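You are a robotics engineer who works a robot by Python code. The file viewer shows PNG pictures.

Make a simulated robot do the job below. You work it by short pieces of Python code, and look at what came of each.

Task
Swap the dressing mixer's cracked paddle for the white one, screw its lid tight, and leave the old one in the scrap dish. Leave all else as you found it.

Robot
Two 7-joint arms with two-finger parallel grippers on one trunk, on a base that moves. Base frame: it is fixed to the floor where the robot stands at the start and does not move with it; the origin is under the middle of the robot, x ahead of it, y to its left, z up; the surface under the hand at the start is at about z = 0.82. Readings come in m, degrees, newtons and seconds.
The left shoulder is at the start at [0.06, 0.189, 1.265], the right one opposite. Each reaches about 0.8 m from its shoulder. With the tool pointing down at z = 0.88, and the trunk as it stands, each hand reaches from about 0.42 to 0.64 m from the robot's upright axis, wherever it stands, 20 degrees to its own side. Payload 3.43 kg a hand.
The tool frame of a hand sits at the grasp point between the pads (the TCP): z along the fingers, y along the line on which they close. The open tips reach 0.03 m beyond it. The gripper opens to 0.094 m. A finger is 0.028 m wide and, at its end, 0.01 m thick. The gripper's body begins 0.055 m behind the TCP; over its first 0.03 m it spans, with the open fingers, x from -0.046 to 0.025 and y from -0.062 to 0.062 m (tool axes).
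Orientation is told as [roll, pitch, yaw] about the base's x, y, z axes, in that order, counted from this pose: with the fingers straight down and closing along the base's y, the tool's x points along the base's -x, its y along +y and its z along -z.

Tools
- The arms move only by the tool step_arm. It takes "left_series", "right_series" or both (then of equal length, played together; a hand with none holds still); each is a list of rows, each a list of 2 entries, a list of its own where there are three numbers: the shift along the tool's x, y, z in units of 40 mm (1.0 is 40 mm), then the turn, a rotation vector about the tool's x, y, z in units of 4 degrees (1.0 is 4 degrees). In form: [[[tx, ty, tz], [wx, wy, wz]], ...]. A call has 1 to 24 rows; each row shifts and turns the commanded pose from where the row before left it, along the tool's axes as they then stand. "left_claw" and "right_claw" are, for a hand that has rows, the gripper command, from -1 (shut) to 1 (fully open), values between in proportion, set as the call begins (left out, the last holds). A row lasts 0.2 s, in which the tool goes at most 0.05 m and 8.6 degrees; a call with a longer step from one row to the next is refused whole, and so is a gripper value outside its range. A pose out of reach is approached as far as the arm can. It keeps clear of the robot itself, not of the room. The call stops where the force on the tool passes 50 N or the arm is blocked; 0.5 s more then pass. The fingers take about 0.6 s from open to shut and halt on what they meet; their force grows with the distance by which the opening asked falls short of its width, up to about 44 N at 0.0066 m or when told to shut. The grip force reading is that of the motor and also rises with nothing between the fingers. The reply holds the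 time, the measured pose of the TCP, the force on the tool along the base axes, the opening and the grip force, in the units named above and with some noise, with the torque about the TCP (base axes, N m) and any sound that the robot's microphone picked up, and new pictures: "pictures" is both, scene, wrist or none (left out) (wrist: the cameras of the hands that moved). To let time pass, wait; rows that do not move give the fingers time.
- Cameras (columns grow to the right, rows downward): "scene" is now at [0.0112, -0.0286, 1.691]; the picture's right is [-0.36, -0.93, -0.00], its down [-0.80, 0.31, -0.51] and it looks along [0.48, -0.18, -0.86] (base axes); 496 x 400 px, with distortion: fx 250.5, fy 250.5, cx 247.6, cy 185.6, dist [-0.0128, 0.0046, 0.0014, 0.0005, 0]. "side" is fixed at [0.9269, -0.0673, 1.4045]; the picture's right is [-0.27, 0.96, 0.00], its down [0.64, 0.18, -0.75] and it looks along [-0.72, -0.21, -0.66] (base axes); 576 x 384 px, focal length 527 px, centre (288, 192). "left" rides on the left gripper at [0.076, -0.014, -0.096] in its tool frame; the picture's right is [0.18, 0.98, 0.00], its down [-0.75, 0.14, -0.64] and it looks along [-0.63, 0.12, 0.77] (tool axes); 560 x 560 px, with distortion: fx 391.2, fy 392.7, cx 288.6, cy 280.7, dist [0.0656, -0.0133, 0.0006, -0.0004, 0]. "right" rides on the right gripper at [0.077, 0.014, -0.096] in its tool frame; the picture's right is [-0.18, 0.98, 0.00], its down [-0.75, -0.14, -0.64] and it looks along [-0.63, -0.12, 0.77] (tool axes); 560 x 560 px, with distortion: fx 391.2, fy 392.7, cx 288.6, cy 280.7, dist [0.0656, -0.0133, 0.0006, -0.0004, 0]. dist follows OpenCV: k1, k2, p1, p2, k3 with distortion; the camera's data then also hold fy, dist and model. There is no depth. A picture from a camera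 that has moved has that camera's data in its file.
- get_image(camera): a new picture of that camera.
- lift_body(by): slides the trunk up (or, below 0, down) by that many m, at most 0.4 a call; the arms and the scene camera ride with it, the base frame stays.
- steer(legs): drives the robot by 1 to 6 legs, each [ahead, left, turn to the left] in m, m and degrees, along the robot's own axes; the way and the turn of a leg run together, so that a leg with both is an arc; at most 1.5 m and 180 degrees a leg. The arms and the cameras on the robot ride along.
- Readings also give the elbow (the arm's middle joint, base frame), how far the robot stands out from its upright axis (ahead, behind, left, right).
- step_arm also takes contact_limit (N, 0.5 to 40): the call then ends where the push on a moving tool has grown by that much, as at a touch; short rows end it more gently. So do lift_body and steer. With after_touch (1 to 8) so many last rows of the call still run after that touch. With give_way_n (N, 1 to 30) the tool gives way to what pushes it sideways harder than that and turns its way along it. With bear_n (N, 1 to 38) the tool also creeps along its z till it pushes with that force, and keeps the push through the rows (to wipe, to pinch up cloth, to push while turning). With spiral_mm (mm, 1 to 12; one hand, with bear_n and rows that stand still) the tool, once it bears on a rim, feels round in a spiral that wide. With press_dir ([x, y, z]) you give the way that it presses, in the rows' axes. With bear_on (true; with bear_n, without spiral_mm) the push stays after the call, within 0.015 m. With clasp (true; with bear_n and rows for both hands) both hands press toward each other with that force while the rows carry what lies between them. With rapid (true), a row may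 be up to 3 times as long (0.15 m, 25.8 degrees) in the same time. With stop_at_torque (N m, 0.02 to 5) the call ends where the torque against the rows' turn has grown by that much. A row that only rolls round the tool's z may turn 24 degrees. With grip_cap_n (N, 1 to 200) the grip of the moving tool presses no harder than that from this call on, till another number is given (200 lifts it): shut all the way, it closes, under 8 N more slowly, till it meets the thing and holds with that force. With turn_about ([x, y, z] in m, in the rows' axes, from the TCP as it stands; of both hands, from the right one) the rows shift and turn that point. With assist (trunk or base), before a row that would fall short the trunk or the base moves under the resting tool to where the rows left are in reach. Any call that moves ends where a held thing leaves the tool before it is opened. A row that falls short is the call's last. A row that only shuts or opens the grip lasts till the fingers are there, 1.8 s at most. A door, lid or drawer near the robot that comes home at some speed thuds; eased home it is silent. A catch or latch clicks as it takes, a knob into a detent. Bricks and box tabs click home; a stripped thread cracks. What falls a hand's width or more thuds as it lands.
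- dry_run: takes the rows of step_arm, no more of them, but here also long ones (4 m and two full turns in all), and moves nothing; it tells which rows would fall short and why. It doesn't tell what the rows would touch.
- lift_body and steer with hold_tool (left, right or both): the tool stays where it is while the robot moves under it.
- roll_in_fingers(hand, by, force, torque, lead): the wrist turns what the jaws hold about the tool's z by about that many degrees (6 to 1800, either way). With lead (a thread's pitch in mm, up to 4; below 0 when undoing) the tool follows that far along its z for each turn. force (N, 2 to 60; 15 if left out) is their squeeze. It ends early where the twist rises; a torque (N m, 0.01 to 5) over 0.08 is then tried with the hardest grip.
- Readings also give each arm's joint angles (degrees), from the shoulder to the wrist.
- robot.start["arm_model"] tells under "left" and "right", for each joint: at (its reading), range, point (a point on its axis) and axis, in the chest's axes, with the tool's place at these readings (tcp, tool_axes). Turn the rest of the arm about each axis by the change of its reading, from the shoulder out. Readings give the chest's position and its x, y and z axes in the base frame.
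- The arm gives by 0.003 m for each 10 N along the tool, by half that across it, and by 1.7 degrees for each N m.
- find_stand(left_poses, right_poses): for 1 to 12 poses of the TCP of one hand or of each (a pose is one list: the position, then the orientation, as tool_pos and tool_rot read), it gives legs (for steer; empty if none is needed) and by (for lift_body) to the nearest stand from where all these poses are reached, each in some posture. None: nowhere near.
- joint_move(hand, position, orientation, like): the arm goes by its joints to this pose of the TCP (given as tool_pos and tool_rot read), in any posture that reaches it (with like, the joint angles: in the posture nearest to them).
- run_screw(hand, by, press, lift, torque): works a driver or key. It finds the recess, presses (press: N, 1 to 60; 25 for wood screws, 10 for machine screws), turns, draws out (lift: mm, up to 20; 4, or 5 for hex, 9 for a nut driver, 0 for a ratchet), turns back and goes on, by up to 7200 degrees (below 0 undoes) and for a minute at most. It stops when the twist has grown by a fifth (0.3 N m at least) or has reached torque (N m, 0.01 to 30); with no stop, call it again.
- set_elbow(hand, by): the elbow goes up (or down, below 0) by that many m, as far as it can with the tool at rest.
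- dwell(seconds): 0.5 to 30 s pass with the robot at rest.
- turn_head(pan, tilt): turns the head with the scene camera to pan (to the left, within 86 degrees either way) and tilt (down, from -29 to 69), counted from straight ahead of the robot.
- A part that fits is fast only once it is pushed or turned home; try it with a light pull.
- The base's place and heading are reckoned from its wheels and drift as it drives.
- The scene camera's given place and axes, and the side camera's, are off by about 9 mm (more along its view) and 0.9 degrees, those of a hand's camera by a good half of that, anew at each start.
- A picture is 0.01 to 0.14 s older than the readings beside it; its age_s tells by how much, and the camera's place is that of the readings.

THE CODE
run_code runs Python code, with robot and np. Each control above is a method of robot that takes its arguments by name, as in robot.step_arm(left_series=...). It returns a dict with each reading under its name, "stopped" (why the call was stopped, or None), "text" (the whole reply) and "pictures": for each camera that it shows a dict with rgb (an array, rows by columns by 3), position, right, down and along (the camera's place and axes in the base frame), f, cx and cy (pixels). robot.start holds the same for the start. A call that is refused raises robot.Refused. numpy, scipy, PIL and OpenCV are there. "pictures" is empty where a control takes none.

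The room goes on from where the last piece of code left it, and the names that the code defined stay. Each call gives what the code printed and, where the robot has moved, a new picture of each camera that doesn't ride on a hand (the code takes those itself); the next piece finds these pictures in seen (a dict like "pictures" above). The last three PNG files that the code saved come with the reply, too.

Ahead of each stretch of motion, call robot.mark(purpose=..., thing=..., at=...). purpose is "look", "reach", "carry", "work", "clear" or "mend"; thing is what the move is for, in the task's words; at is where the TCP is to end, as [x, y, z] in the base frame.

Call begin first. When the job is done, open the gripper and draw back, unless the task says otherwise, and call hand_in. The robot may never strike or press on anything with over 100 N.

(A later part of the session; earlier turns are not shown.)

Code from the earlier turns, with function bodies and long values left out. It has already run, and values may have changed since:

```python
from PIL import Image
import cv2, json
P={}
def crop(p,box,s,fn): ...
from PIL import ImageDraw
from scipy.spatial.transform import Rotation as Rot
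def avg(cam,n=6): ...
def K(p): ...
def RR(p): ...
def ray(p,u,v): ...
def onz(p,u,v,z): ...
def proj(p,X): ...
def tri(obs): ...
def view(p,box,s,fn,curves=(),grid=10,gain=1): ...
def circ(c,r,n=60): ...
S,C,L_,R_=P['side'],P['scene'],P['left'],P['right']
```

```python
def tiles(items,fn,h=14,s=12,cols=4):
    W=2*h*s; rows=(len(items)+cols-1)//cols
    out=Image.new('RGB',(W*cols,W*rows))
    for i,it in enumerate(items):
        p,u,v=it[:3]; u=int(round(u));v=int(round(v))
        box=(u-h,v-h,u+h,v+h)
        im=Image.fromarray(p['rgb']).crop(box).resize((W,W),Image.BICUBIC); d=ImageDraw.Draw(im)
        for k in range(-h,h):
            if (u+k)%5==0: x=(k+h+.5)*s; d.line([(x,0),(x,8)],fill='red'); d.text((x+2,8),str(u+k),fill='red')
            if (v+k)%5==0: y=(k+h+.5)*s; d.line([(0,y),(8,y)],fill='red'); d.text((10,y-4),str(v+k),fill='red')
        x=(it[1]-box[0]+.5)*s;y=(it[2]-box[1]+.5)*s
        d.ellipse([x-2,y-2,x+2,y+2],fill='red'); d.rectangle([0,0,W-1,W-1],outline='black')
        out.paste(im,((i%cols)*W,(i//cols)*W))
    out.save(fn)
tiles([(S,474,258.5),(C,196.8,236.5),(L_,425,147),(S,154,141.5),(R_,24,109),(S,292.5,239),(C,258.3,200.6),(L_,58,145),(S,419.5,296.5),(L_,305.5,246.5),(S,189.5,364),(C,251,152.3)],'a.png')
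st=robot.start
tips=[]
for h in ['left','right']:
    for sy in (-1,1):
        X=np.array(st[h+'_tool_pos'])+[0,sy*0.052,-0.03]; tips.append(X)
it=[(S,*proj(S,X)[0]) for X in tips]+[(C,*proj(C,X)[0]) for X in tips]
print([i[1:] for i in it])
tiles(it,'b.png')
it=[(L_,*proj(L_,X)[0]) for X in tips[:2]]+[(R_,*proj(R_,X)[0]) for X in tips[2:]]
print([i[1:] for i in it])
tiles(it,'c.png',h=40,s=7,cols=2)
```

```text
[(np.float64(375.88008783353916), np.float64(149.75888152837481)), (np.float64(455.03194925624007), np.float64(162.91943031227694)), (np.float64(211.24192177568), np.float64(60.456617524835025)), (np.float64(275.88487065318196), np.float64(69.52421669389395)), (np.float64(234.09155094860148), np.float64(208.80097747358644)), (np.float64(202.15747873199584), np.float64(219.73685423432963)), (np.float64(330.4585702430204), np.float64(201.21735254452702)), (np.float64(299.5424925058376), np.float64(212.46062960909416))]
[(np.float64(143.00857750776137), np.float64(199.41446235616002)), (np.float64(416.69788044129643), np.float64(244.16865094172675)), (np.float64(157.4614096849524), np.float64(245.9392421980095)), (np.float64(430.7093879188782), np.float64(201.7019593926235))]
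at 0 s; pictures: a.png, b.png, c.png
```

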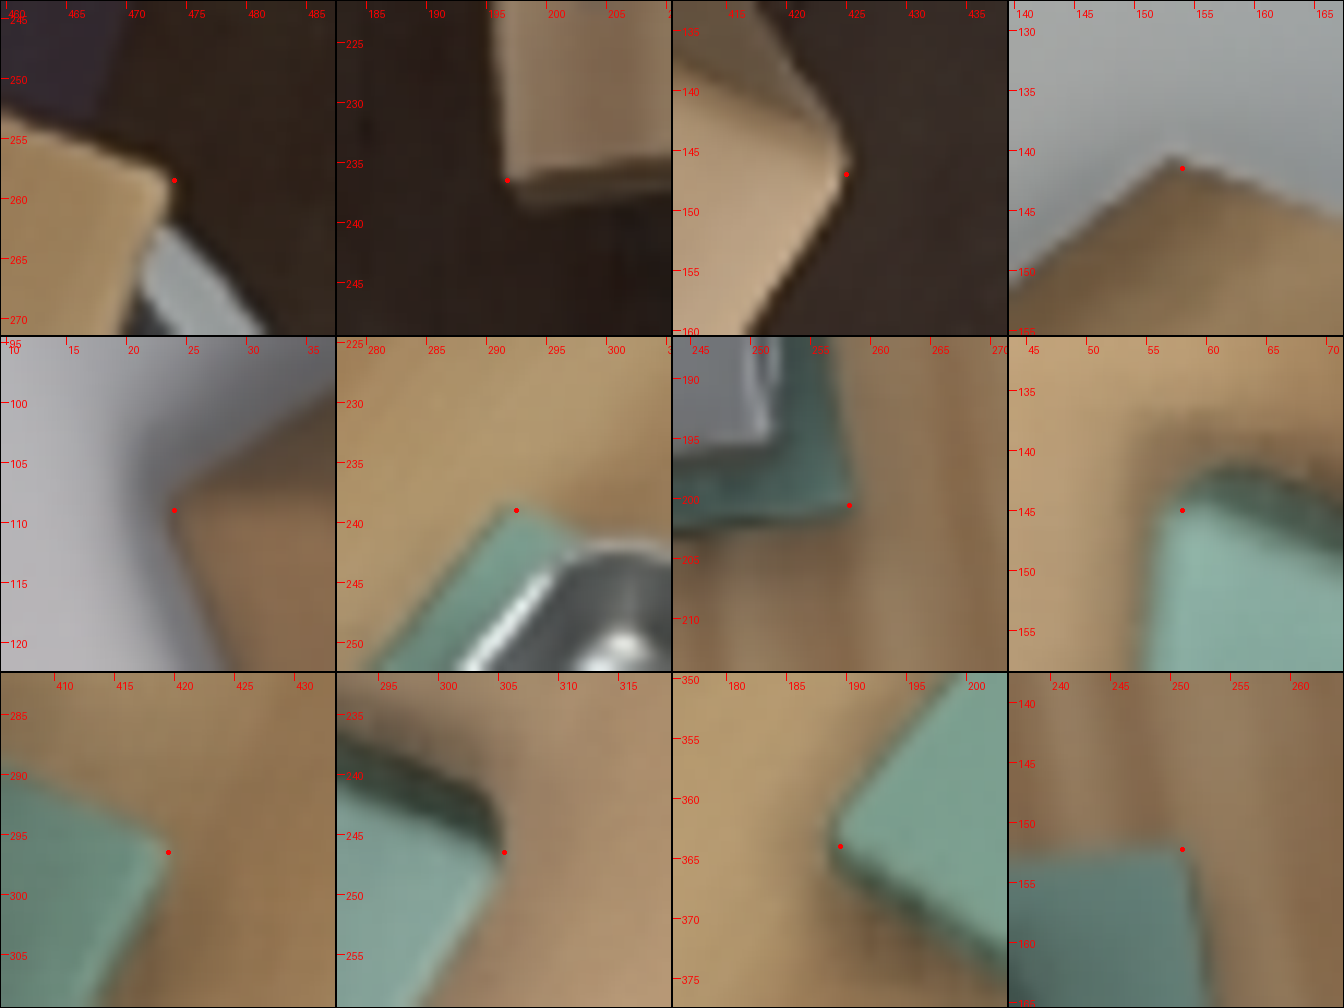

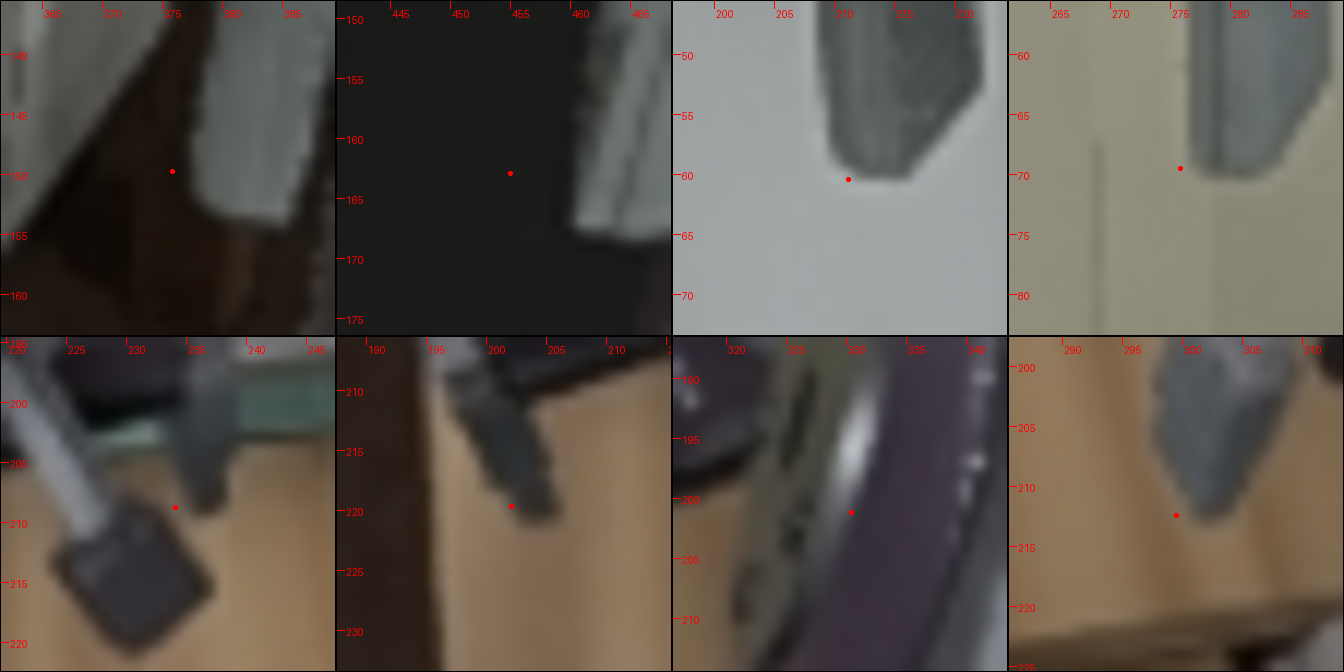

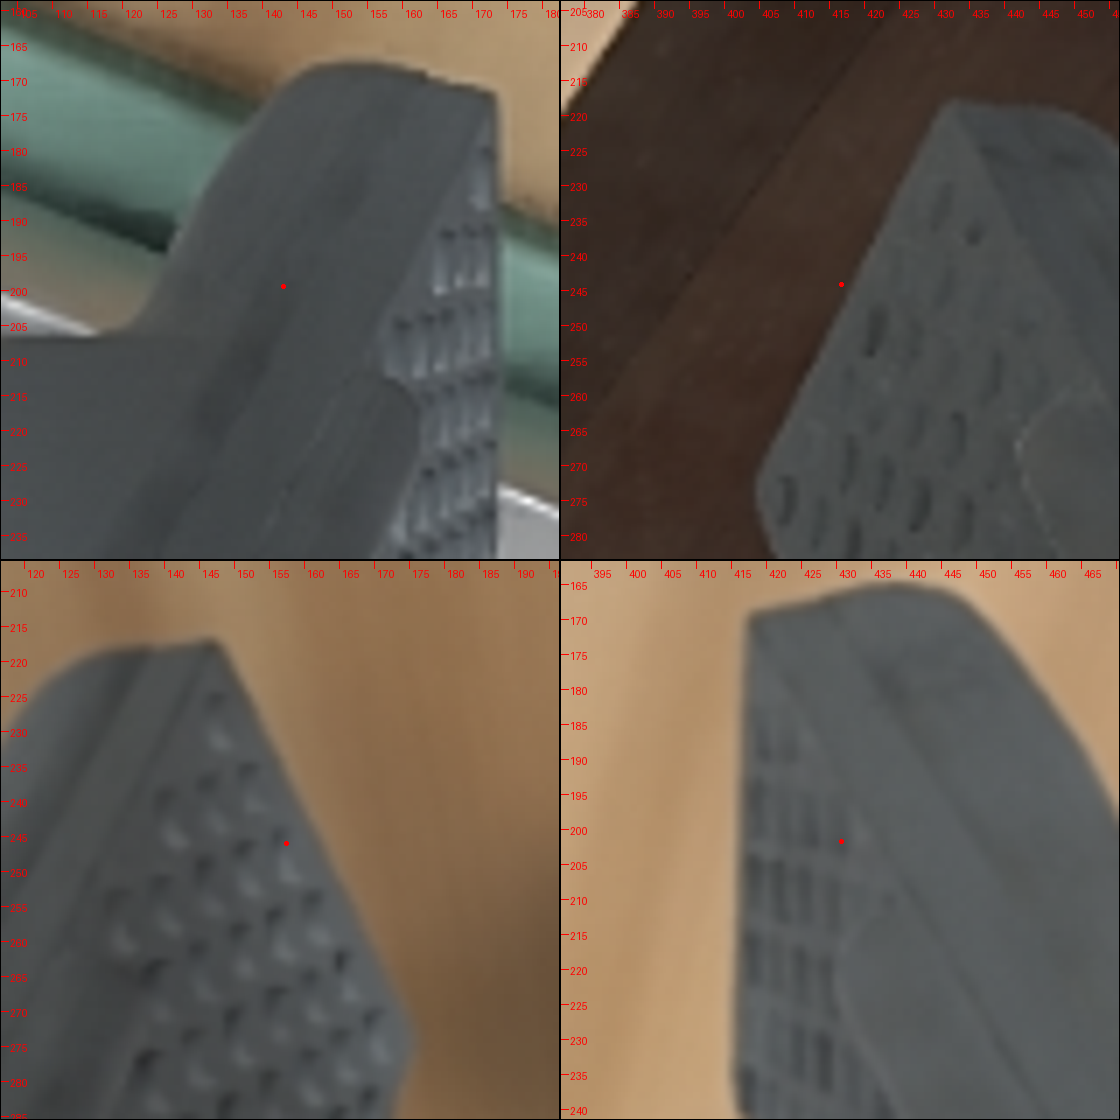

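```python
from scipy.optimize import least_squares
R0=np.diag([-1.,1,-1])
def toolR(rpy): return Rot.from_euler('xyz',rpy,degrees=True).as_matrix()@R0
def rpy(R): return Rot.from_matrix(R@R0.T).as_euler('xyz',degrees=True)
for c in P: P[c]['cam']=c
CAL={c:np.zeros(6) for c in P}
def cor(p,d=None):
    d=CAL[p['cam']] if d is None else d
    q=dict(p); M=RR(p); U,_,V=np.linalg.svd(M); M=U@V
    q['position']=np.array(p['position'])+M.T@d[:3]
    M2=Rot.from_rotvec(d[3:]).as_matrix()@M
    q['right'],q['down'],q['along']=M2; return q
OBS={'tc1':[(S,474.3,258),(C,196.7,236.6),(L_,426,146)],
'tc2':[(S,153.3,140.5),(R_,23,108)],
'mc1':[(S,292.3,237.7),(C,258.5,201),(L_,56.5,143.7)],
'mc2':[(S,420.2,296.2),(L_,305.8,246.5)],
'mc3':[(S,188.3,363.3),(C,251.5,151.8)],
'knob':[(S,182.7,173),(C,291.4,163.2)],
'lid':[(S,184,184),(C,290.7,166.5),(R_,299.2,368)],
'base':[(S,193.2,238.8),(C,287,181),(R_,296.8,285)],
'sock':[(S,192.3,231.5),(R_,297,294.3)],
'ptop':[(S,283.2,310),(C,227.2,146.7)]}
ZS={'tc1':'t','tc2':'t','mc1':'m','mc2':'m','mc3':'m'}
FOBS=[(L_,'left',1,-1,0,173.5,172),(L_,'left',1,1,0,432,217.5),(L_,'left',-1,1,0,404,273),
(R_,'right',1,-1,0,147.5,216.7),(R_,'right',-1,-1,0,176.3,274),(R_,'right',1,1,0,417.2,168.8),(R_,'right',-1,1,0,415,235),
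(S,'left',-1,-1,0,385.5,154.3),(S,'left',-1,1,0,460.3,167.7),(S,'right',-1,-1,0,216.2,60.4),(S,'right',1,-1,0,222.6,52.5),(S,'right',-1,1,0,276.6,69.8),
(C,'left',1,-1,.004,236.7,209.5),(C,'left',1,1,.004,204.3,221),(C,'right',1,1,.004,302.3,213)]
cams=['side','scene','left','right']
def BA():
    names=list(OBS)
    x0=np.r_[np.concatenate([CAL[c] for c in cams]),0.013,0.047,0.03,0.82,0.826,np.concatenate([tri([(cor(p),u,v) for p,u,v in OBS[n]])[0] for n in names])]
    def res(x,verb=False):
        D={c:x[6*i:6*i+6] for i,c in enumerate(cams)}; r=[]
        for c in cams:
            k=1 if c in('side','scene') else .55
            r+=list(D[c][:3]/(np.array([.005,.005,.008])*k))+list(D[c][3:]/(np.radians(.55)*k))
        w,hy,tz,zt,zm=x[24:29]
        r+=[(w-.013)/.001,(hy-.047)/.0005,(tz-.03)/.001,(zt-.82)/.004]
        X={n:x[29+3*i:32+3*i] for i,n in enumerate(names)}
        for n in names:
            for p,u,v in OBS[n]:
                e=proj(cor(p,D[p['cam']]),X[n])[0]-[u,v]; r+=list(e/.6)
                if verb: print(n,p['cam'],e.round(1),X[n])
            if n in ZS: r.append((X[n][2]-(zt if ZS[n]=='t' else zm))/.0004)
        for n in ['knob','base','sock']: r+=list((X[n][:2]-X['lid'][:2])/.0007)
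        for p,h,sx,sy,o,u,v in FOBS:
            Y=np.array(st[h+'_tool_pos'])+toolR(st[h+'_tool_rot'])@[sx*w,sy*(hy+o),tz]
            e=proj(cor(p,D[p['cam']]),Y)[0]-[u,v]; r+=list(e/(1.2 if p['cam'] in('left','right') else .6))
            if verb: print('f',p['cam'],e.round(1))
        return np.array(r)
    s=least_squares(res,x0,x_scale=.01); res(s.x,True)
    for i,c in enumerate(cams): CAL[c]=s.x[6*i:6*i+6]; print(c,CAL[c][:3],np.degrees(CAL[c][3:]))
    print(s.x[24:29])
    return {n:s.x[29+3*i:32+3*i] for i,n in enumerate(names)}
X=BA()
```

```text
tc1 side [-0.2  0.1] [0.3571 0.0425 0.8186]
tc1 scene [-0.2 -0.4] [0.3571 0.0425 0.8186]
tc1 left [ 0.1 -0.1] [0.3571 0.0425 0.8186]
tc2 side [ 0.1 -0.1] [ 0.229  -0.5366  0.8185]
tc2 right [-0.   0.1] [ 0.229  -0.5366  0.8185]
mc1 side [0.3 0.6] [ 0.4024 -0.2182  0.8276]
mc1 scene [-0.1  0. ] [ 0.4024 -0.2182  0.8276]
mc1 left [-0.2 -0.1] [ 0.4024 -0.2182  0.8276]
mc2 side [-0.4 -0.3] [ 0.4549 -0.0266  0.8273]
mc2 left [0.3 0.2] [ 0.4549 -0.0266  0.8273]
mc3 side [-0. -0.] [ 0.6335 -0.2808  0.8275]
mc3 scene [-0.1  0.1] [ 0.6335 -0.2808  0.8275]
knob side [-0.2 -0. ] [ 0.4427 -0.3595  0.9514]
knob scene [0.1 0.2] [ 0.4427 -0.3595  0.9514]
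lid side [ 0.2 -0.3] [ 0.4427 -0.3597  0.9327]
lid scene [ 0.1 -0.2] [ 0.4427 -0.3597  0.9327]
lid right [-0.1 -0.2] [ 0.4427 -0.3597  0.9327]
base side [0.3 0.2] [ 0.4426 -0.3598  0.824 ]
base scene [0.  0.6] [ 0.4426 -0.3598  0.824 ]
base right [-0.1  0.3] [ 0.4426 -0.3598  0.824 ]
sock side [0.1 0.3] [ 0.4423 -0.3598  0.8391]
sock right [-0.   0.2] [ 0.4423 -0.3598  0.8391]
ptop side [-0. -0.] [ 0.6074 -0.1702  0.9425]
ptop scene [-0.1  0.1] [ 0.6074 -0.1702  0.9425]
f left [-0.1  0.4]
f left [-0.8 -0.2]
f left [ 0.1 -0.2]
f right [ 0.4 -0.6]
f right [-0.2 -0.8]
f right [-0.1 -0.1]
f right [0.4 0.9]
f side [-0.   0.1]
f side [ 0.2 -0.3]
f side [-0.3  0.2]
f side [ 0. -0.]
f side [ 0.  -0.3]
f scene [-0.4  0.1]
f scene [ 0.3 -0.2]
f scene [ 0.4 -0.2]
side [-0.0042 -0.0002  0.0116] [0.2019 0.2903 0.4261]
scene [ 0.0004  0.0007 -0.0003] [ 0.6273  0.1821 -0.5257]
left [-0.0051 -0.0007 -0.0036] [-0.111   0.0441  0.0589]
right [ 0.0018 -0.0017  0.0019] [ 0.389   0.1705 -0.2777]
[0.0135 0.0476 0.0297 0.8186 0.8275]
at 0 s; pictures: none, as the robot has not moved
```

```python
Sc,Cc,Lc,Rc=[cor(p) for p in (S,C,L_,R_)]
J=np.array([0.4426,-0.3597])
cur=[circ([*J,0.9327],0.0385),circ([*J,0.915],0.0385),circ([*J,0.824],0.041),circ([*J,0.948],0.0195,30),circ([*J,0.839],0.0115,20),circ([*J,0.824],0.0355)]
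view(Sc,(140,155,240,270),9,'a.png',cur)
view(Rc,(235,240,365,395),7,'b.png',cur)
Pw=np.array([0.6074,-0.1702])
def onvert(p,u,v,xy):
    o,d=ray(p,u,v); t=np.dot(np.array(xy)-o[:2],d[:2])/np.dot(d[:2],d[:2]); return o+t*d
for n,u,v in [('top',283.2,310),('blade top',282.8,333.5),('blade bot',283,358.5),('holder top',284.2,363.5)]:
    print(n,onvert(Sc,u,v,Pw))
zb=onvert(Sc,282.8,333.5,Pw)[2]
a,b=onz(Sc,270.2,351,zb),onz(Sc,295,315.5,zb); print(a,b,np.linalg.norm(a-b),np.degrees(np.arctan2(*(a-b)[[1,0]])))
print('shaft',np.linalg.norm(onvert(Sc,279.3,315,Pw)-onvert(Sc,287.3,315,Pw)))
for z in (0.845,0.85):
  print(z,[onz(Sc,u,v,z) for u,v in [(300,242),(263,286),(369,344),(401.5,289)]], [onz(Lc,u,v,z) for u,v in [(73,195),(273,268),(235,336)]])
print('cloth',[onz(Sc,u,v,0.83) for u,v in [(149,278),(140,245),(105,228),(120,310),(75,240)]])
print('wall',onz(Sc,15,252,0.8186))
view(Sc,(250,225,430,384),7,'c.png',[circ([*Pw,0.8275],0.0115,20),circ([*Pw,0.838],0.0115,20)])
```

```text
top [ 0.6074 -0.1702  0.9425]
blade top [ 0.6076 -0.1707  0.8996]
blade bot [ 0.6076 -0.1707  0.8488]
holder top [ 0.6072 -0.1694  0.8379]
[ 0.6319 -0.1773  0.8996] [ 0.5813 -0.1644  0.8996] 0.052232546966186136 -14.34353069925751
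shaft 0.008382470174987045
0.845 [array([ 0.4222, -0.2016,  0.845 ]), array([ 0.5118, -0.2272,  0.845 ]), array([ 0.5579, -0.0788,  0.845 ]), array([ 0.4648, -0.0522,  0.845 ])] [array([ 0.4308, -0.2051,  0.845 ]), array([ 0.4695, -0.0527,  0.845 ]), array([ 0.5596, -0.0757,  0.845 ])]
0.85 [array([ 0.4267, -0.2005,  0.85  ]), array([ 0.5155, -0.2258,  0.85  ]), array([ 0.5612, -0.0787,  0.85  ]), array([ 0.469 , -0.0524,  0.85  ])] [array([ 0.4276, -0.2027,  0.85  ]), array([ 0.4656, -0.0531,  0.85  ]), array([ 0.554 , -0.0758,  0.85  ])]
cloth [array([ 0.5321, -0.3851,  0.83  ]), array([ 0.4808, -0.4264,  0.83  ]), array([ 0.4647, -0.4934,  0.83  ]), array([ 0.5902, -0.3962,  0.83  ]), array([ 0.499 , -0.5225,  0.83  ])]
wall [ 0.5365 -0.6018  0.8186]
at 0 s; pictures: a.png, b.png, c.png
```

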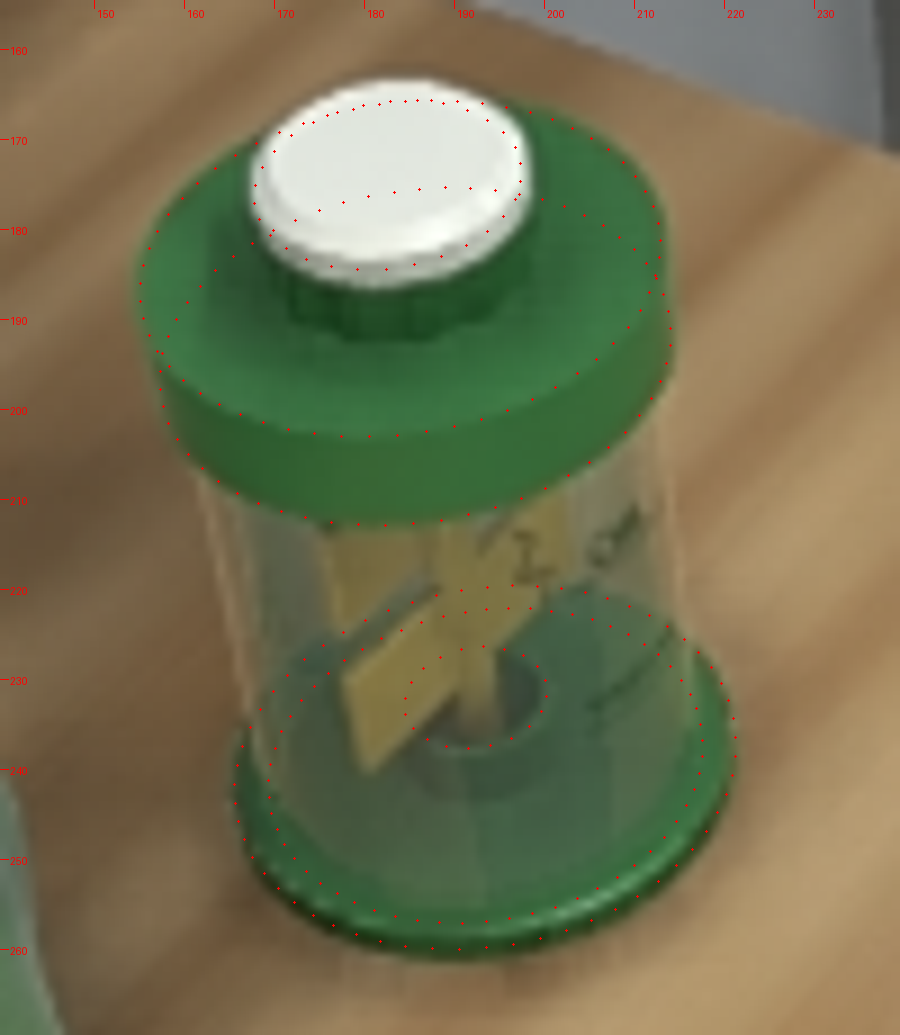

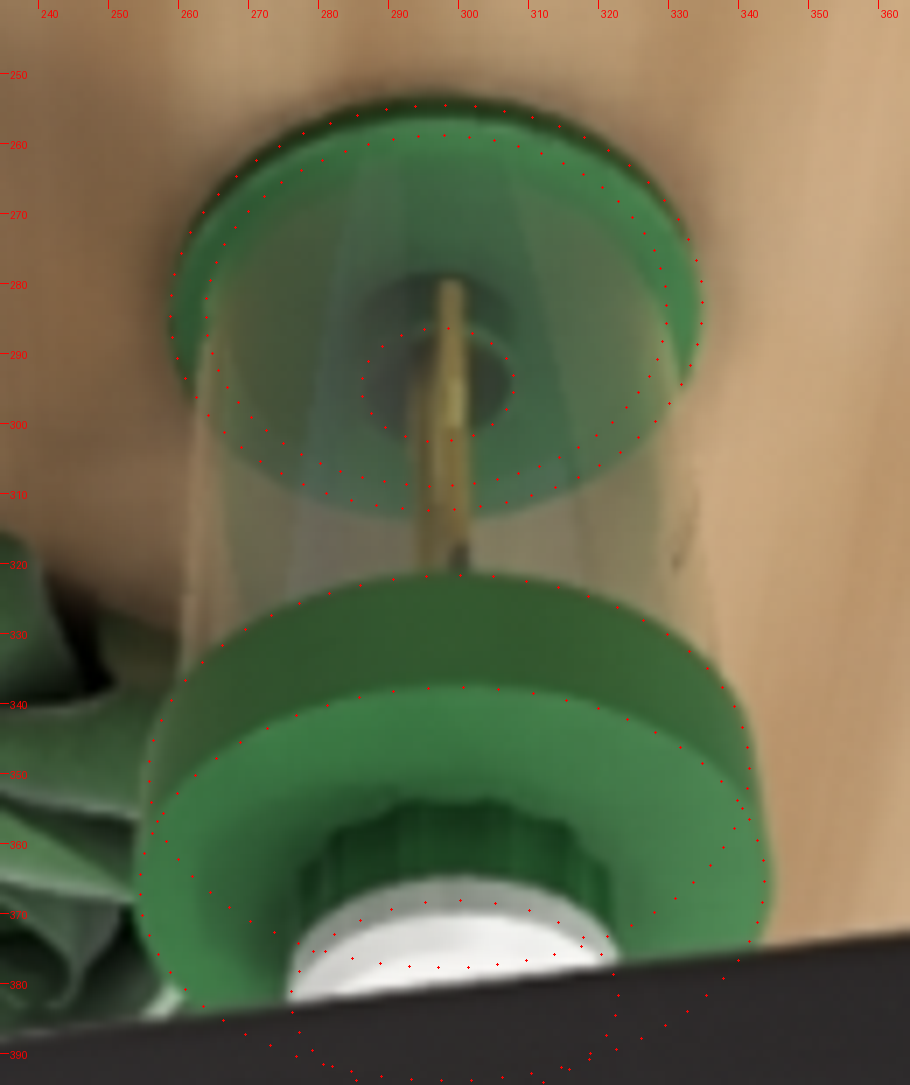

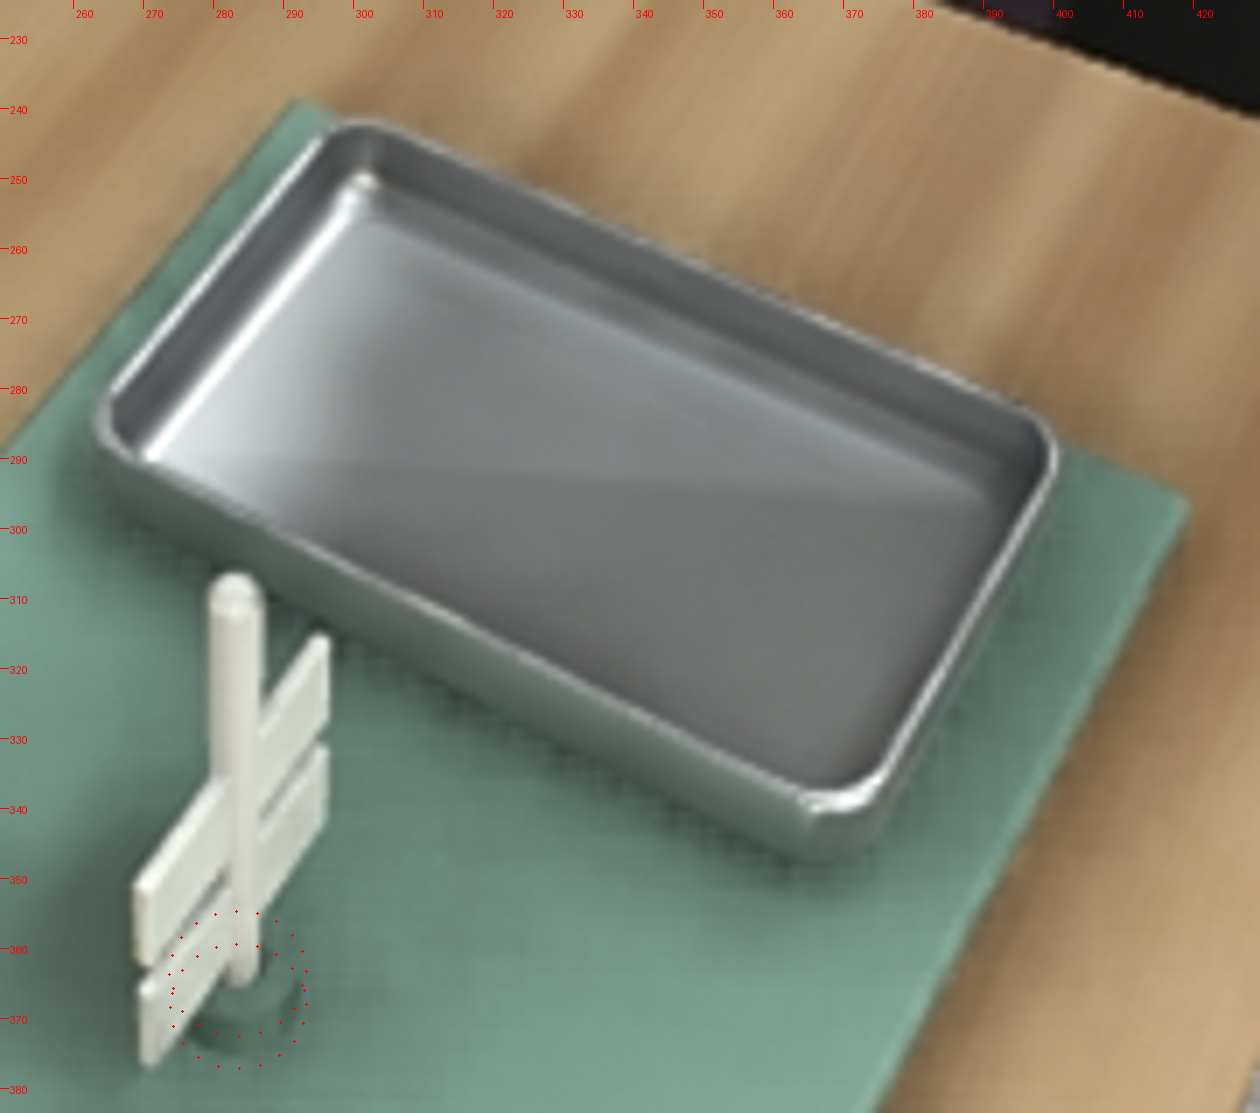

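```python
AM=robot.start['arm_model']
def fk(h,q,chest=(0,0,1.2647)):
    m=AM[h]; R=np.eye(3); t=np.zeros(3); pts=[]
    for i in range(7):
        a=np.array(m['axis'][i]); a/=np.linalg.norm(a); p=np.array(m['point'][i])
        pts.append(R@p+t+chest)
        Ri=Rot.from_rotvec(a*np.radians(q[i]-m['at'][i])).as_matrix()
        t=R@(p-Ri@p)+t; R=R@Ri
    return R@np.array(m['tcp'])+t+chest,R@np.array(m['tool_axes']).T,np.array(pts)
def ik(h,pos,R,q0,chest=(0,0,1.2647)):
    lo,hi=np.array(AM[h]['range']).T; lo=lo+2;hi=hi-2; q0=np.clip(q0,lo+.1,hi-.1)
    def f(q):
        p,Rq,_=fk(h,q,chest); return np.r_[(p-pos)*1000,np.degrees(Rot.from_matrix(Rq@R.T).as_rotvec())*3,(q-q0)*.01]
    s=least_squares(f,q0,bounds=(lo,hi)); return s.x,np.linalg.norm(s.fun[:6])
def sideR(az,th,up=True):
    a,t=np.radians([az,th]); z=np.array([np.cos(a)*np.cos(t),np.sin(a)*np.cos(t),-np.sin(t)])
    x=np.array([np.cos(a)*np.sin(t),np.sin(a)*np.sin(t),np.cos(t)])*(1 if up else -1)
    return np.c_[x,np.cross(z,x),z]
qL=np.array(AM['left']['at']); qR=np.array(AM['right']['at'])
np.set_printoptions(precision=3,suppress=True,linewidth=170)
for dz in (0,-.1):
  for az in (-45,-60,-75):
    for q0 in ([-55,80,20,60,30,-40,150],[-55,80,20,60,-30,-40,-150],[-55,80,20,60,-30,-40,150],[-55,80,20,60,150,40,0],[-55,80,20,60,-150,40,0]):
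        R=sideR(az,12); pos=np.r_[J,0.872]-0.008*R[:,2]; ch=(0,0,1.2647+dz)
        q,e=ik('left',pos,R,np.array(q0,float),ch)
        if e<3: print(dz,az,q.round(0),round(e,1),fk('left',q,ch)[2][[3,4,5]].ravel())
```

```text
0 -45 [-60. 110.   4.  30.  21. -44. 168.] 0.0 [ 0.201 -0.051  1.115  0.241 -0.119  1.065  0.295 -0.212  0.916]
0 -45 [-60. 110.   3.  32.  21. -44. 168.] 0.0 [ 0.201 -0.053  1.116  0.241 -0.12   1.066  0.295 -0.212  0.916]
0 -45 [ -60.  110.    3.   31. -159.   44.  -12.] 0.0 [ 0.201 -0.052  1.116  0.241 -0.12   1.066  0.295 -0.212  0.916]
0 -60 [ -53.  110.   21.    4.  -14.  -33. -170.] 1.0 [ 0.208 -0.006  1.082  0.26  -0.075  1.046  0.34  -0.179  0.916]
0 -75 [ -47.  122.   -9.   22.  -45.  -41. -150.] 0.0 [ 0.241 -0.003  1.085  0.3   -0.065  1.048  0.389 -0.158  0.916]
0 -75 [-47. 122.  -9.  23. 135.  41.  30.] 0.0 [ 0.242 -0.003  1.086  0.3   -0.065  1.048  0.389 -0.158  0.916]
-0.1 -45 [-60.  76.  29.  44.  19. -48. 170.] 0.0 [ 0.21  -0.067  1.13   0.247 -0.131  1.074  0.295 -0.212  0.916]
-0.1 -45 [-60.  76.  29.  44.  19. -48. 170.] 0.0 [ 0.21  -0.067  1.13   0.247 -0.131  1.074  0.295 -0.212  0.916]
-0.1 -45 [ -60.   80.   18.   55. -162.   51.   -9.] 0.0 [ 0.215 -0.076  1.139  0.251 -0.138  1.079  0.295 -0.212  0.916]
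-0.1 -60 [ -53.   72.   59.    4.  -14.  -34. -170.] 1.2 [ 0.209 -0.007  1.083  0.261 -0.075  1.047  0.34  -0.179  0.916]
-0.1 -75 [ -47.   82.   16.   50.  -37.  -51. -161.] 0.0 [ 0.271 -0.034  1.129  0.323 -0.089  1.073  0.389 -0.158  0.916]
-0.1 -75 [-47.  83.  14.  52. 144.  52.  18.] 0.0 [ 0.272 -0.036  1.13   0.324 -0.09   1.074  0.389 -0.158  0.916]
at 0 s; pictures: none, as the robot has not moved
```

```python
from scipy.spatial.transform import Slerp
np.set_printoptions(precision=4,suppress=True,linewidth=170)
last=robot.start
def pose(h,r=None):
    r=r or last; return np.array(r[h+'_tool_pos'],float),toolR(r[h+'_tool_rot'])
def rows(p0,poses):
    out=[];p,R=p0
    for p2,R2 in poses:
        out.append([list(map(float,R.T@(p2-p)/.04)),list(map(float,np.degrees(Rot.from_matrix(R.T@R2).as_rotvec())/4))]); p,R=p2,R2
    return out
def line(a,b,n=None,dm=.04,da=7.5):
    rv=Rot.from_matrix(a[1].T@b[1]).as_rotvec()
    n=n or max(1,int(np.ceil(max(np.linalg.norm(b[0]-a[0])/dm,np.degrees(np.linalg.norm(rv))/da))))
    return [(a[0]+(b[0]-a[0])*k/n,a[1]@Rot.from_rotvec(rv*k/n).as_matrix()) for k in range(1,n+1)]
def show(r,hands=('left','right')):
    print('t',r['t'],'stopped:',r['stopped'])
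    for h in hands: print(h,*[f"{k}={r[h+'_'+k]}" for k in ['tool_pos','tool_rot','ft_force','moment','opening','grasp_force','joint angles']])
    for k in r:
        if k not in robot.start: print(k,r[k])
    print('chest',r['chest position'])
def step(**k):
    global last
    last=robot.step_arm(**k); show(last); return last
RL=sideR(-42,12); pL=np.r_[J,0.868]-0.008*RL[:,2]; preL=pL-0.085*RL[:,2]
qg,e=ik('left',preL,RL,np.array([-60,100,10,45,25,-50,165.])); print(qg,e)
N=24; pathL=[]
p0,Rl0=pose('left'); f0=fk('left',qL)[0]
for k in range(1,N+1):
    s=k/N; p,R,pts=fk('left',qL+(qg-qL)*s)
    pp=p0+(preL-p0)*np.array([s,s,s**1.6])
    pathL.append((pp,R))
pr0,Rr0=pose('right'); preR=np.r_[J,1.02]
pathR=[(pr0+(preR-pr0)*np.array([1-(1-s)**2,1-(1-s)**2,s*s])+[0,0,0.03*np.sin(np.pi*s)],toolR([0,0,-184*s])) for s in np.arange(1,N+1)/N]
def hull(p,R,h):
    g=[[x,y,z] for x in(-.014,.014) for y in(-.057,.057) for z in(.03,0,-.03)]+[[x,y,z] for x in(-.046,0,.025) for y in(-.062,0,.062) for z in(-.055,-.085)]
    cy=-.014 if h=='left' else .014
    g+=[[.085+x,cy+y,-.106+z] for x in(-.02,.02) for y in(-.02,.02) for z in(-.02,.02)]
    g+=[[.045*np.cos(a),.045*np.sin(a),z] for a in np.arange(8)*np.pi/4 for z in(-.12,-.16,-.2)]
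    return p+np.array(g)@R.T
from scipy.spatial.distance import cdist
for k in range(1,N,2):
    A,B=hull(*pathL[k],'left'),hull(*pathR[k],'right'); print(k,pathL[k][0],'minz',A[:,2].min().round(3),'gap',cdist(A,B).min().round(3),'jar',np.linalg.norm(A[:,:2]-J,axis=1).min().round(3))
rl,rr=rows(pose('left'),pathL),rows(pose('right'),pathR)
print(max(np.linalg.norm(r[1])*4 for r in rl))
print(robot.dry_run(left_series=rl,right_series=rr)['text'])
print(robot.dry_run(left_series=rows(pose('left'),pathL[1::2]+[(pL,RL)]*2),right_series=rows(pose('right'),pathR[1::2]+[pathR[-1],(np.r_[J,0.945],pathR[-1][1])]))['text'])
```

```text
[-64.806   79.6656  49.3183  28.8253  26.6537 -57.6964 170.    ] 0.012139836248334061
1 [ 0.3483 -0.0782  1.0044] minz 0.968 gap 0.147 jar 0.236
3 [ 0.3507 -0.0982  0.9998] minz 0.957 gap 0.115 jar 0.215
5 [ 0.3532 -0.1183  0.9936] minz 0.945 gap 0.088 jar 0.192
7 [ 0.3556 -0.1383  0.986 ] minz 0.934 gap 0.088 jar 0.173
9 [ 0.358  -0.1584  0.9772] minz 0.92 gap 0.096 jar 0.158
11 [ 0.3604 -0.1785  0.9673] minz 0.907 gap 0.106 jar 0.145
13 [ 0.3629 -0.1985  0.9563] minz 0.896 gap 0.093 jar 0.135
15 [ 0.3653 -0.2186  0.9443] minz 0.886 gap 0.088 jar 0.125
17 [ 0.3677 -0.2386  0.9313] minz 0.879 gap 0.093 jar 0.116
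19 [ 0.3701 -0.2587  0.9175] minz 0.873 gap 0.092 jar 0.105
21 [ 0.3726 -0.2788  0.9028] minz 0.866 gap 0.093 jar 0.09
23 [ 0.375  -0.2988  0.8873] minz 0.854 gap 0.098 jar 0.082
6.5876866522916036
left hand would fall short: row 22 (row 22: the arm would meet the robot's body; short by 0.013 m and 7.0 degrees; the last pose is in reach with the trunk moved by -0.1 m; with assist the robot looks for a place from which the rows are in reach)
left hand would fall short: row 11, 12, 13, 14 (row 11: the arm would meet the robot's body; short by 0.012 m and 6.0 degrees; the last pose is in reach with the trunk moved by -0.1 m; with assist the robot looks for a place from which the rows are in reach)
at 0 s; pictures: scene, side
```

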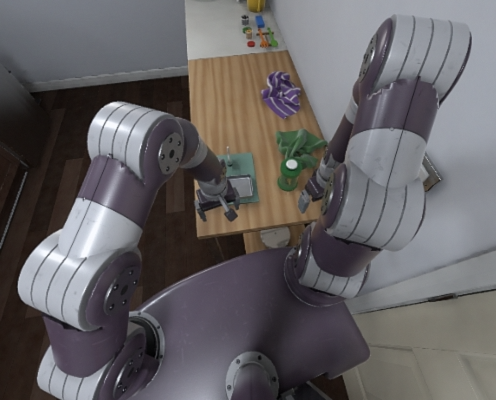

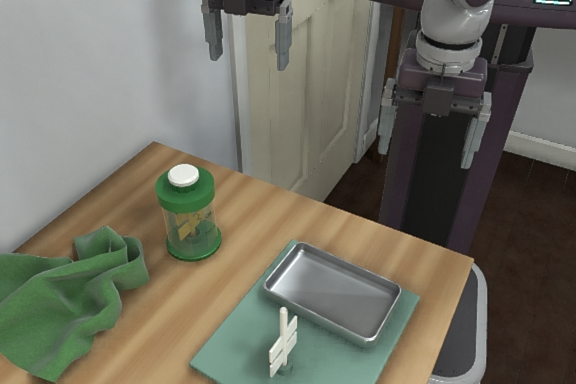

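```python
def leanR(yaw,a):  # a>0: hand's back leans to the camera side
    return toolR([0,0,yaw])@Rot.from_rotvec([0,-np.radians(a),0]).as_matrix()
print(-leanR(75,30)[:,2],toolR([0,0,75])[:,0])
def mk(dz,az):
    up=np.array([0,0,dz])
    RL=sideR(az,12); pL=np.r_[J,0.868]-0.008*RL[:,2]; preL=pL-0.085*RL[:,2]
    qg,e=ik('left',preL+up,RL,np.array([-60,80,20,60,25,-50,165.]))
    PL=[(p0+(preL+up-p0)*s,fk('left',qL+(qg-qL)*s)[1]) for s in np.arange(1,7)/6]
    PR=[(pr0+(preR+up-pr0)*s,toolR([0,0,-184*s])) for s in np.arange(1,7)/6]
    PR+=[(np.r_[J,.945]+up,toolR([0,0,y])) for y in(-184,-80,30,140)]+[(np.r_[J,1.0]+up,toolR([0,0,140])),(np.r_[.555,-.325,.85]+up,toolR([0,0,75])),(np.r_[.555,-.325,1]+up,toolR([0,0,75])),
      (np.r_[J,.945]+up,leanR(75,30)),(np.r_[J,1.07]+up,leanR(75,30)),(np.r_[.5,-.14,1.]+up,leanR(75,-10)),(np.r_[.506,-.085,.885]+up,leanR(75,-40)),(np.r_[Pw,1.0]+up,leanR(75,0)),(np.r_[Pw,.945]+up,leanR(75,0))]
    PL+=[(pL+up,RL)]*(len(PR)-len(PL))
    print(dz,az,qg.round(),round(e,2),robot.dry_run(left_series=rows(pose('left'),PL),right_series=rows(pose('right'),PR[:11]+[PR[10]]*8))['text'])
    PR2=[(pr0+(preR+up-pr0)*s,toolR([0,0,75*s])) for s in np.arange(1,7)/6]+PR[11:]
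    print('   ',robot.dry_run(left_series=rows(pose('left'),PL[:len(PR2)]),right_series=rows(pose('right'),PR2))['text'])
for dz in (.07,.1):
    for az in(-42,-37): mk(dz,az)
```

```text
[-0.1294 -0.483   0.866 ] [-0.2588 -0.9659  0.    ]
0.07 -42 [-65.  60.  60.  38.  27. -58. 170.] 0.01 left hand would fall short: row 6, 7 (row 6: the arm would meet the robot's body; short by 0.016 m and 10.0 degrees; another posture of the arm reaches the last pose; with assist the robot looks for a place from which the rows are in reach)
    left hand would fall short: row 6, 7 (row 6: the arm would meet the robot's body; short by 0.016 m and 10.0 degrees; another posture of the arm reaches the last pose; with assist the robot looks for a place from which the rows are in reach)
right hand would fall short: row 10, 12, 13 (row 10: joint 6 at its end (1 is at the shoulder); short by 0.046 m and 0.0 degrees; another posture of the arm reaches the last pose; with assist the robot looks for a place from which the rows are in reach)
0.07 -37 [-68.  68.  39.  56.  34. -63. 170.] 0.01 left hand would fall short: row 6 (row 6: the arm would meet the robot's body; short by 0.036 m and 23.0 degrees; the last pose is in reach with the trunk moved by -0.05 m; with assist the robot looks for a place from which the rows are in reach)
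    left hand would fall short: row 6, 7, 8, 9, 10, 11, 12, 13, 14 (row 6: the arm would meet the robot's body; short by 0.036 m and 23.0 degrees; the last pose is in reach with the trunk moved by -0.05 m; with assist the robot looks for a place from which the rows are in reach)
right hand would fall short: row 10, 12, 13 (row 10: joint 6 at its end (1 is at the shoulder); short by 0.047 m and 0.0 degrees; another posture of the arm reaches the last pose; with assist the robot looks for a place from which the rows are in reach)
0.1 -42 [-65.  53.  61.  44.  27. -58. 170.] 0.01 every row is in reach
    right hand would fall short: row 10, 12, 13, 14 (row 10: joint 6 at its end (1 is at the shoulder); short by 0.077 m and 0.0 degrees; the last pose is in reach with the trunk moved by 0.05 m; with assist the robot looks for a place from which the rows are in reach)
0.1 -37 [-68.  62.  39.  62.  34. -63. 170.] 0.01 left hand would fall short: row 6 (row 6: the arm would meet the robot's body; short by 0.015 m and 10.0 degrees; another posture of the arm reaches the last pose; with assist the robot looks for a place from which the rows are in reach)
    left hand would fall short: row 6 (row 6: the arm would meet the robot's body; short by 0.015 m and 10.0 degrees; another posture of the arm reaches the last pose; with assist the robot looks for a place from which the rows are in reach)
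right hand would fall short: row 10, 12, 13, 14 (row 10: joint 6 at its end (1 is at the shoulder); short by 0.077 m and 0.0 degrees; the last pose is in reach with the trunk moved by 0.05 m; with assist the robot looks for a place from which the rows are in reach)
at 0 s; pictures: scene, side
```

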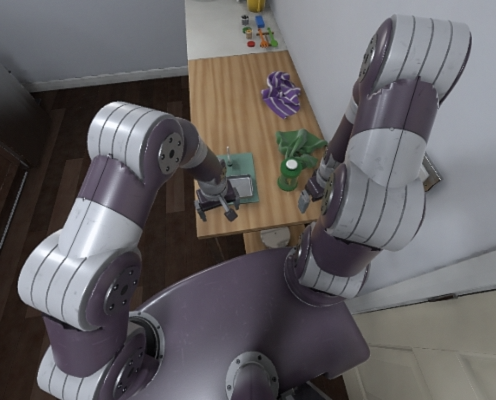

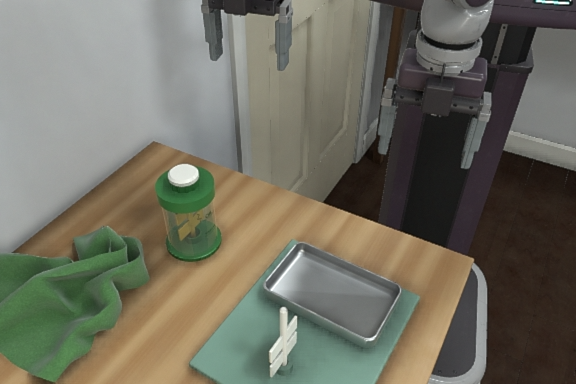

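```python
def mk(dz,az,th=12):
    up=np.array([0,0,dz])
    RL=sideR(az,th); pL=np.r_[J,0.868]-0.008*RL[:,2]; preL=pL-0.07*RL[:,2]+[0,0,.025]
    qg,e=ik('left',preL+up,RL,np.array([-60,80,20,60,25,-50,165.]) if az>-55 else np.array([-45,90,10,50,-35,-50,-155.]))
    PL=[(p0+(preL+up-p0)*s,fk('left',qL+(qg-qL)*s)[1]) for s in np.arange(1,7)/6]
    PR=[(pr0+(preR+up-pr0)*s,toolR([0,0,75*s])) for s in np.arange(1,7)/6]
    PR+=[(np.r_[.555,-.325,.85]+up,toolR([0,0,75])),(np.r_[.555,-.325,1]+up,toolR([0,0,75])),
      (np.r_[J,.945]+up,leanR(75,30)),(np.r_[J,1.065]+up,leanR(75,30)),(np.r_[.5,-.14,.98]+up,leanR(75,-0)),(np.r_[.506,-.085,.89]+up,leanR(75,-35)),(np.r_[Pw,1.0]+up,leanR(75,0)),(np.r_[Pw,.945]+up,leanR(75,0)),(np.r_[J,1.07]+up,leanR(75,0))]
    PL+=[(pL+up,RL)]*(len(PR)-len(PL))
    print(dz,az,qg.round(),round(e,2),robot.dry_run(left_series=rows(pose('left'),PL),right_series=rows(pose('right'),PR))['text'])
for dz in (0,.04):
    for az in(-46,-68,-73): mk(dz,az)
```

```text
0 -46 [-61.  74.  63.  13.  20. -49. 170.] 0.02 left hand would fall short: row 6, 7, 8, 9, 10, 11, 12, 13 (row 6: the arm would meet the robot's body; short by 0.022 m and 13.0 degrees; the last pose is in reach with the trunk moved by -0.1 m; with assist the robot looks for a place from which the rows are in reach)
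right hand would fall short: row 12, 13 (row 12: joint 6 at its end (1 is at the shoulder); short by 0.024 m and 8.0 degrees; another posture of the arm reaches the last pose; with assist the robot looks for a place from which the rows are in reach)
0 -68 [ -46.   76.   47.   33.  -26.  -57. -170.] 0.01 left hand would fall short: row 3, 4, 5, 6, 7, 8, 9, 10, 11, 12, 13, 14, 15 (row 3: joint 3, 5 at its end (1 is at the shoulder); short by 0.005 m and 6.0 degrees; the last pose is in reach with the trunk moved by -0.1 m; with assist the robot looks for a place from which the rows are in reach)
right hand would fall short: row 12, 13 (row 12: joint 6 at its end (1 is at the shoulder); short by 0.022 m and 7.0 degrees; another posture of the arm reaches the last pose; with assist the robot looks for a place from which the rows are in reach)
0 -73 [ -43.   85.   23.   54.  -33.  -62. -170.] 0.0 left hand would fall short: row 3, 4, 5, 6, 7, 8, 9, 10, 11, 12, 13, 14, 15 (row 3: joint 3 at its end (1 is at the shoulder); short by 0.021 m and 21.0 degrees; the last pose is in reach with the trunk moved by -0.1 m; with assist the robot looks for a place from which the rows are in reach)
right hand would fall short: row 12, 13 (row 12: joint 6 at its end (1 is at the shoulder); short by 0.022 m and 7.0 degrees; another posture of the arm reaches the last pose; with assist the robot looks for a place from which the rows are in reach)
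0.04 -46 [-61.  62.  70.  19.  20. -49. 170.] 0.02 left hand would fall short: row 7, 8, 9, 10, 11, 12, 13, 14, 15 (row 7: the arm would meet the robot's body; short by 0.07 m and 0.0 degrees; the last pose is in reach with the trunk moved by -0.05 m; with assist the robot looks for a place from which the rows are in reach)
right hand would fall short: row 10, 12, 13 (row 10: joint 6 at its end (1 is at the shoulder); short by 0.011 m and 0.0 degrees; another posture of the arm reaches the last pose; with assist the robot looks for a place from which the rows are in reach)
0.04 -68 [ -46.   65.   53.   39.  -26.  -57. -170.] 0.01 left hand would fall short: row 3, 4, 5, 6, 7, 8, 9, 10, 11, 12, 13, 14, 15 (row 3: joint 3, 5 at its end (1 is at the shoulder); short by 0.004 m and 6.0 degrees; another posture of the arm reaches the last pose; with assist the robot looks for a place from which the rows are in reach)
right hand would fall short: row 10, 12, 13 (row 10: joint 6 at its end (1 is at the shoulder); short by 0.011 m and 0.0 degrees; another posture of the arm reaches the last pose; with assist the robot looks for a place from which the rows are in reach)
0.04 -73 [ -43.   74.   29.   58.  -33.  -62. -170.] 0.01 left hand would fall short: row 3 (row 3: joint 3 at its end (1 is at the shoulder); short by 0.016 m and 18.0 degrees; another posture of the arm reaches the last pose; with assist the robot looks for a place from which the rows are in reach)
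right hand would fall short: row 10, 12, 13 (row 10: joint 6 at its end (1 is at the shoulder); short by 0.01 m and 0.0 degrees; another posture of the arm reaches the last pose; with assist the robot looks for a place from which the rows are in reach)
at 0 s; pictures: scene, side
```

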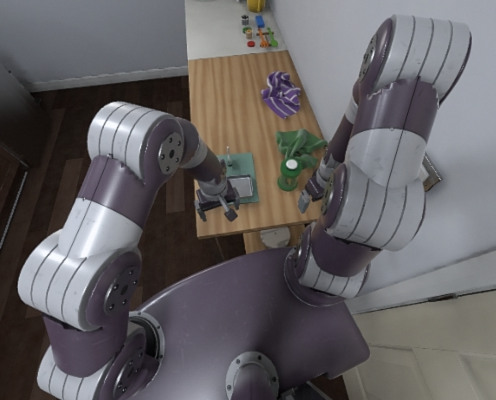

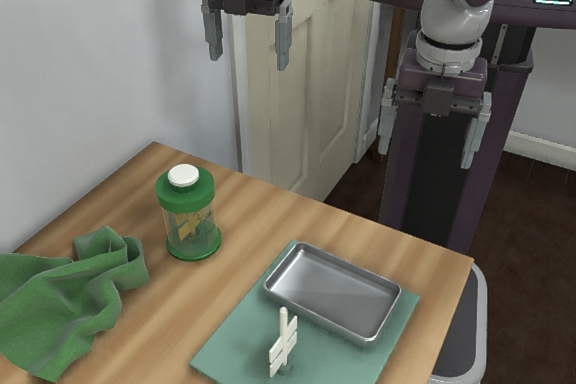

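```python
def planL(start,q0,chest,az=-73,th=12,N=24,up=np.zeros(3)):
    RL=sideR(az,th); pL=np.r_[J,0.870]-0.008*RL[:,2]+up; preL=pL-0.07*RL[:,2]+[0,0,.02]
    qg,e=ik('left',preL,RL,np.array([-45,90,10,50,-35,-50,-155.]),chest)
    d0=start[0]-fk('left',q0,chest)[0]
    PL=[]
    for s in np.arange(1,N+1)/N:
        p,R,_=fk('left',q0+(qg-q0)*s,chest); PL.append((p+d0*(1-s),R))
    return PL,pL,RL,qg
for dz,az in ((.04,-73),(.04,-76),(.03,-75)):
    up=np.array([0,0,dz])
    PL,pL,RL,qg=planL(pose('left'),qL,(0,0,1.2647),az,N=12,up=up)
    if az==-76:
      for p,R in PL: A=hull(p-up,R,'left'); print(p-up,A[:,2].min().round(3),np.linalg.norm(A[:,:2]-J,axis=1).min().round(3))
      print([round(np.linalg.norm(r[1])*4) for r in rows(pose('left'),PL)])
    PR=[(pr0+(preR+up-pr0)*s,toolR([0,0,75*s])) for s in np.arange(1,13)/12]
    PR+=[(np.r_[.555,-.325,.85]+up,toolR([0,0,75])),(np.r_[.555,-.325,1]+up,toolR([0,0,75])),
      (np.r_[J,.945]+up,leanR(60,30)),(np.r_[J,1.06]+up,leanR(60,30)),(np.r_[.48,-.17,1.0]+up,leanR(85,-5)),(np.r_[.48,-.08,.89]+up,leanR(100,-38)),(np.r_[.52,-.1,.98]+up,leanR(90,-15)),(np.r_[Pw,.99]+up,leanR(75,0)),(np.r_[Pw,.945]+up,leanR(75,0)),(np.r_[J,1.07]+up,leanR(75,0))]
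    PL+=[(pL,RL)]*(len(PR)-len(PL))
    print(dz,az,qg.round(),robot.dry_run(left_series=rows(pose('left'),PL),right_series=rows(pose('right'),PR))['text'])
```

```text
0.04 -73 [ -43.   75.   29.   58.  -33.  -62. -170.] every row is in reach
[ 0.3732 -0.0785  0.952 ] 0.919 0.218
[ 0.3976 -0.1001  0.9396] 0.906 0.201
[ 0.4187 -0.1227  0.9293] 0.889 0.195
[ 0.436  -0.1457  0.921 ] 0.873 0.188
[ 0.4493 -0.1688  0.9145] 0.859 0.165
[ 0.4583 -0.1914  0.9096] 0.849 0.133
[ 0.4629 -0.2129  0.9063] 0.844 0.098
[ 0.4631 -0.2329  0.9044] 0.84 0.068
[ 0.4591 -0.2506  0.9035] 0.842 0.049
[ 0.451  -0.2656  0.9037] 0.851 0.038
[ 0.4392 -0.2774  0.9047] 0.862 0.049
[ 0.4241 -0.2857  0.9062] 0.873 0.072
[22, 22, 22, 22, 22, 22, 22, 21, 21, 21, 21, 20]
0.04 -76 [ -42.   80.   19.   63.  -38.  -63. -169.] right hand would fall short: row 18, 19 (row 18: the arm would meet the other arm; short by 0.102 m and 26.0 degrees; another posture of the arm reaches the last pose; with assist the robot looks for a place from which the rows are in reach)
0.03 -75 [ -42.   81.   19.   62.  -36.  -64. -169.] right hand would fall short: row 18 (row 18: the arm would meet the other arm; short by 0.091 m and 24.0 degrees; another posture of the arm reaches the last pose; with assist the robot looks for a place from which the rows are in reach)
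at 0 s; pictures: scene, side
```

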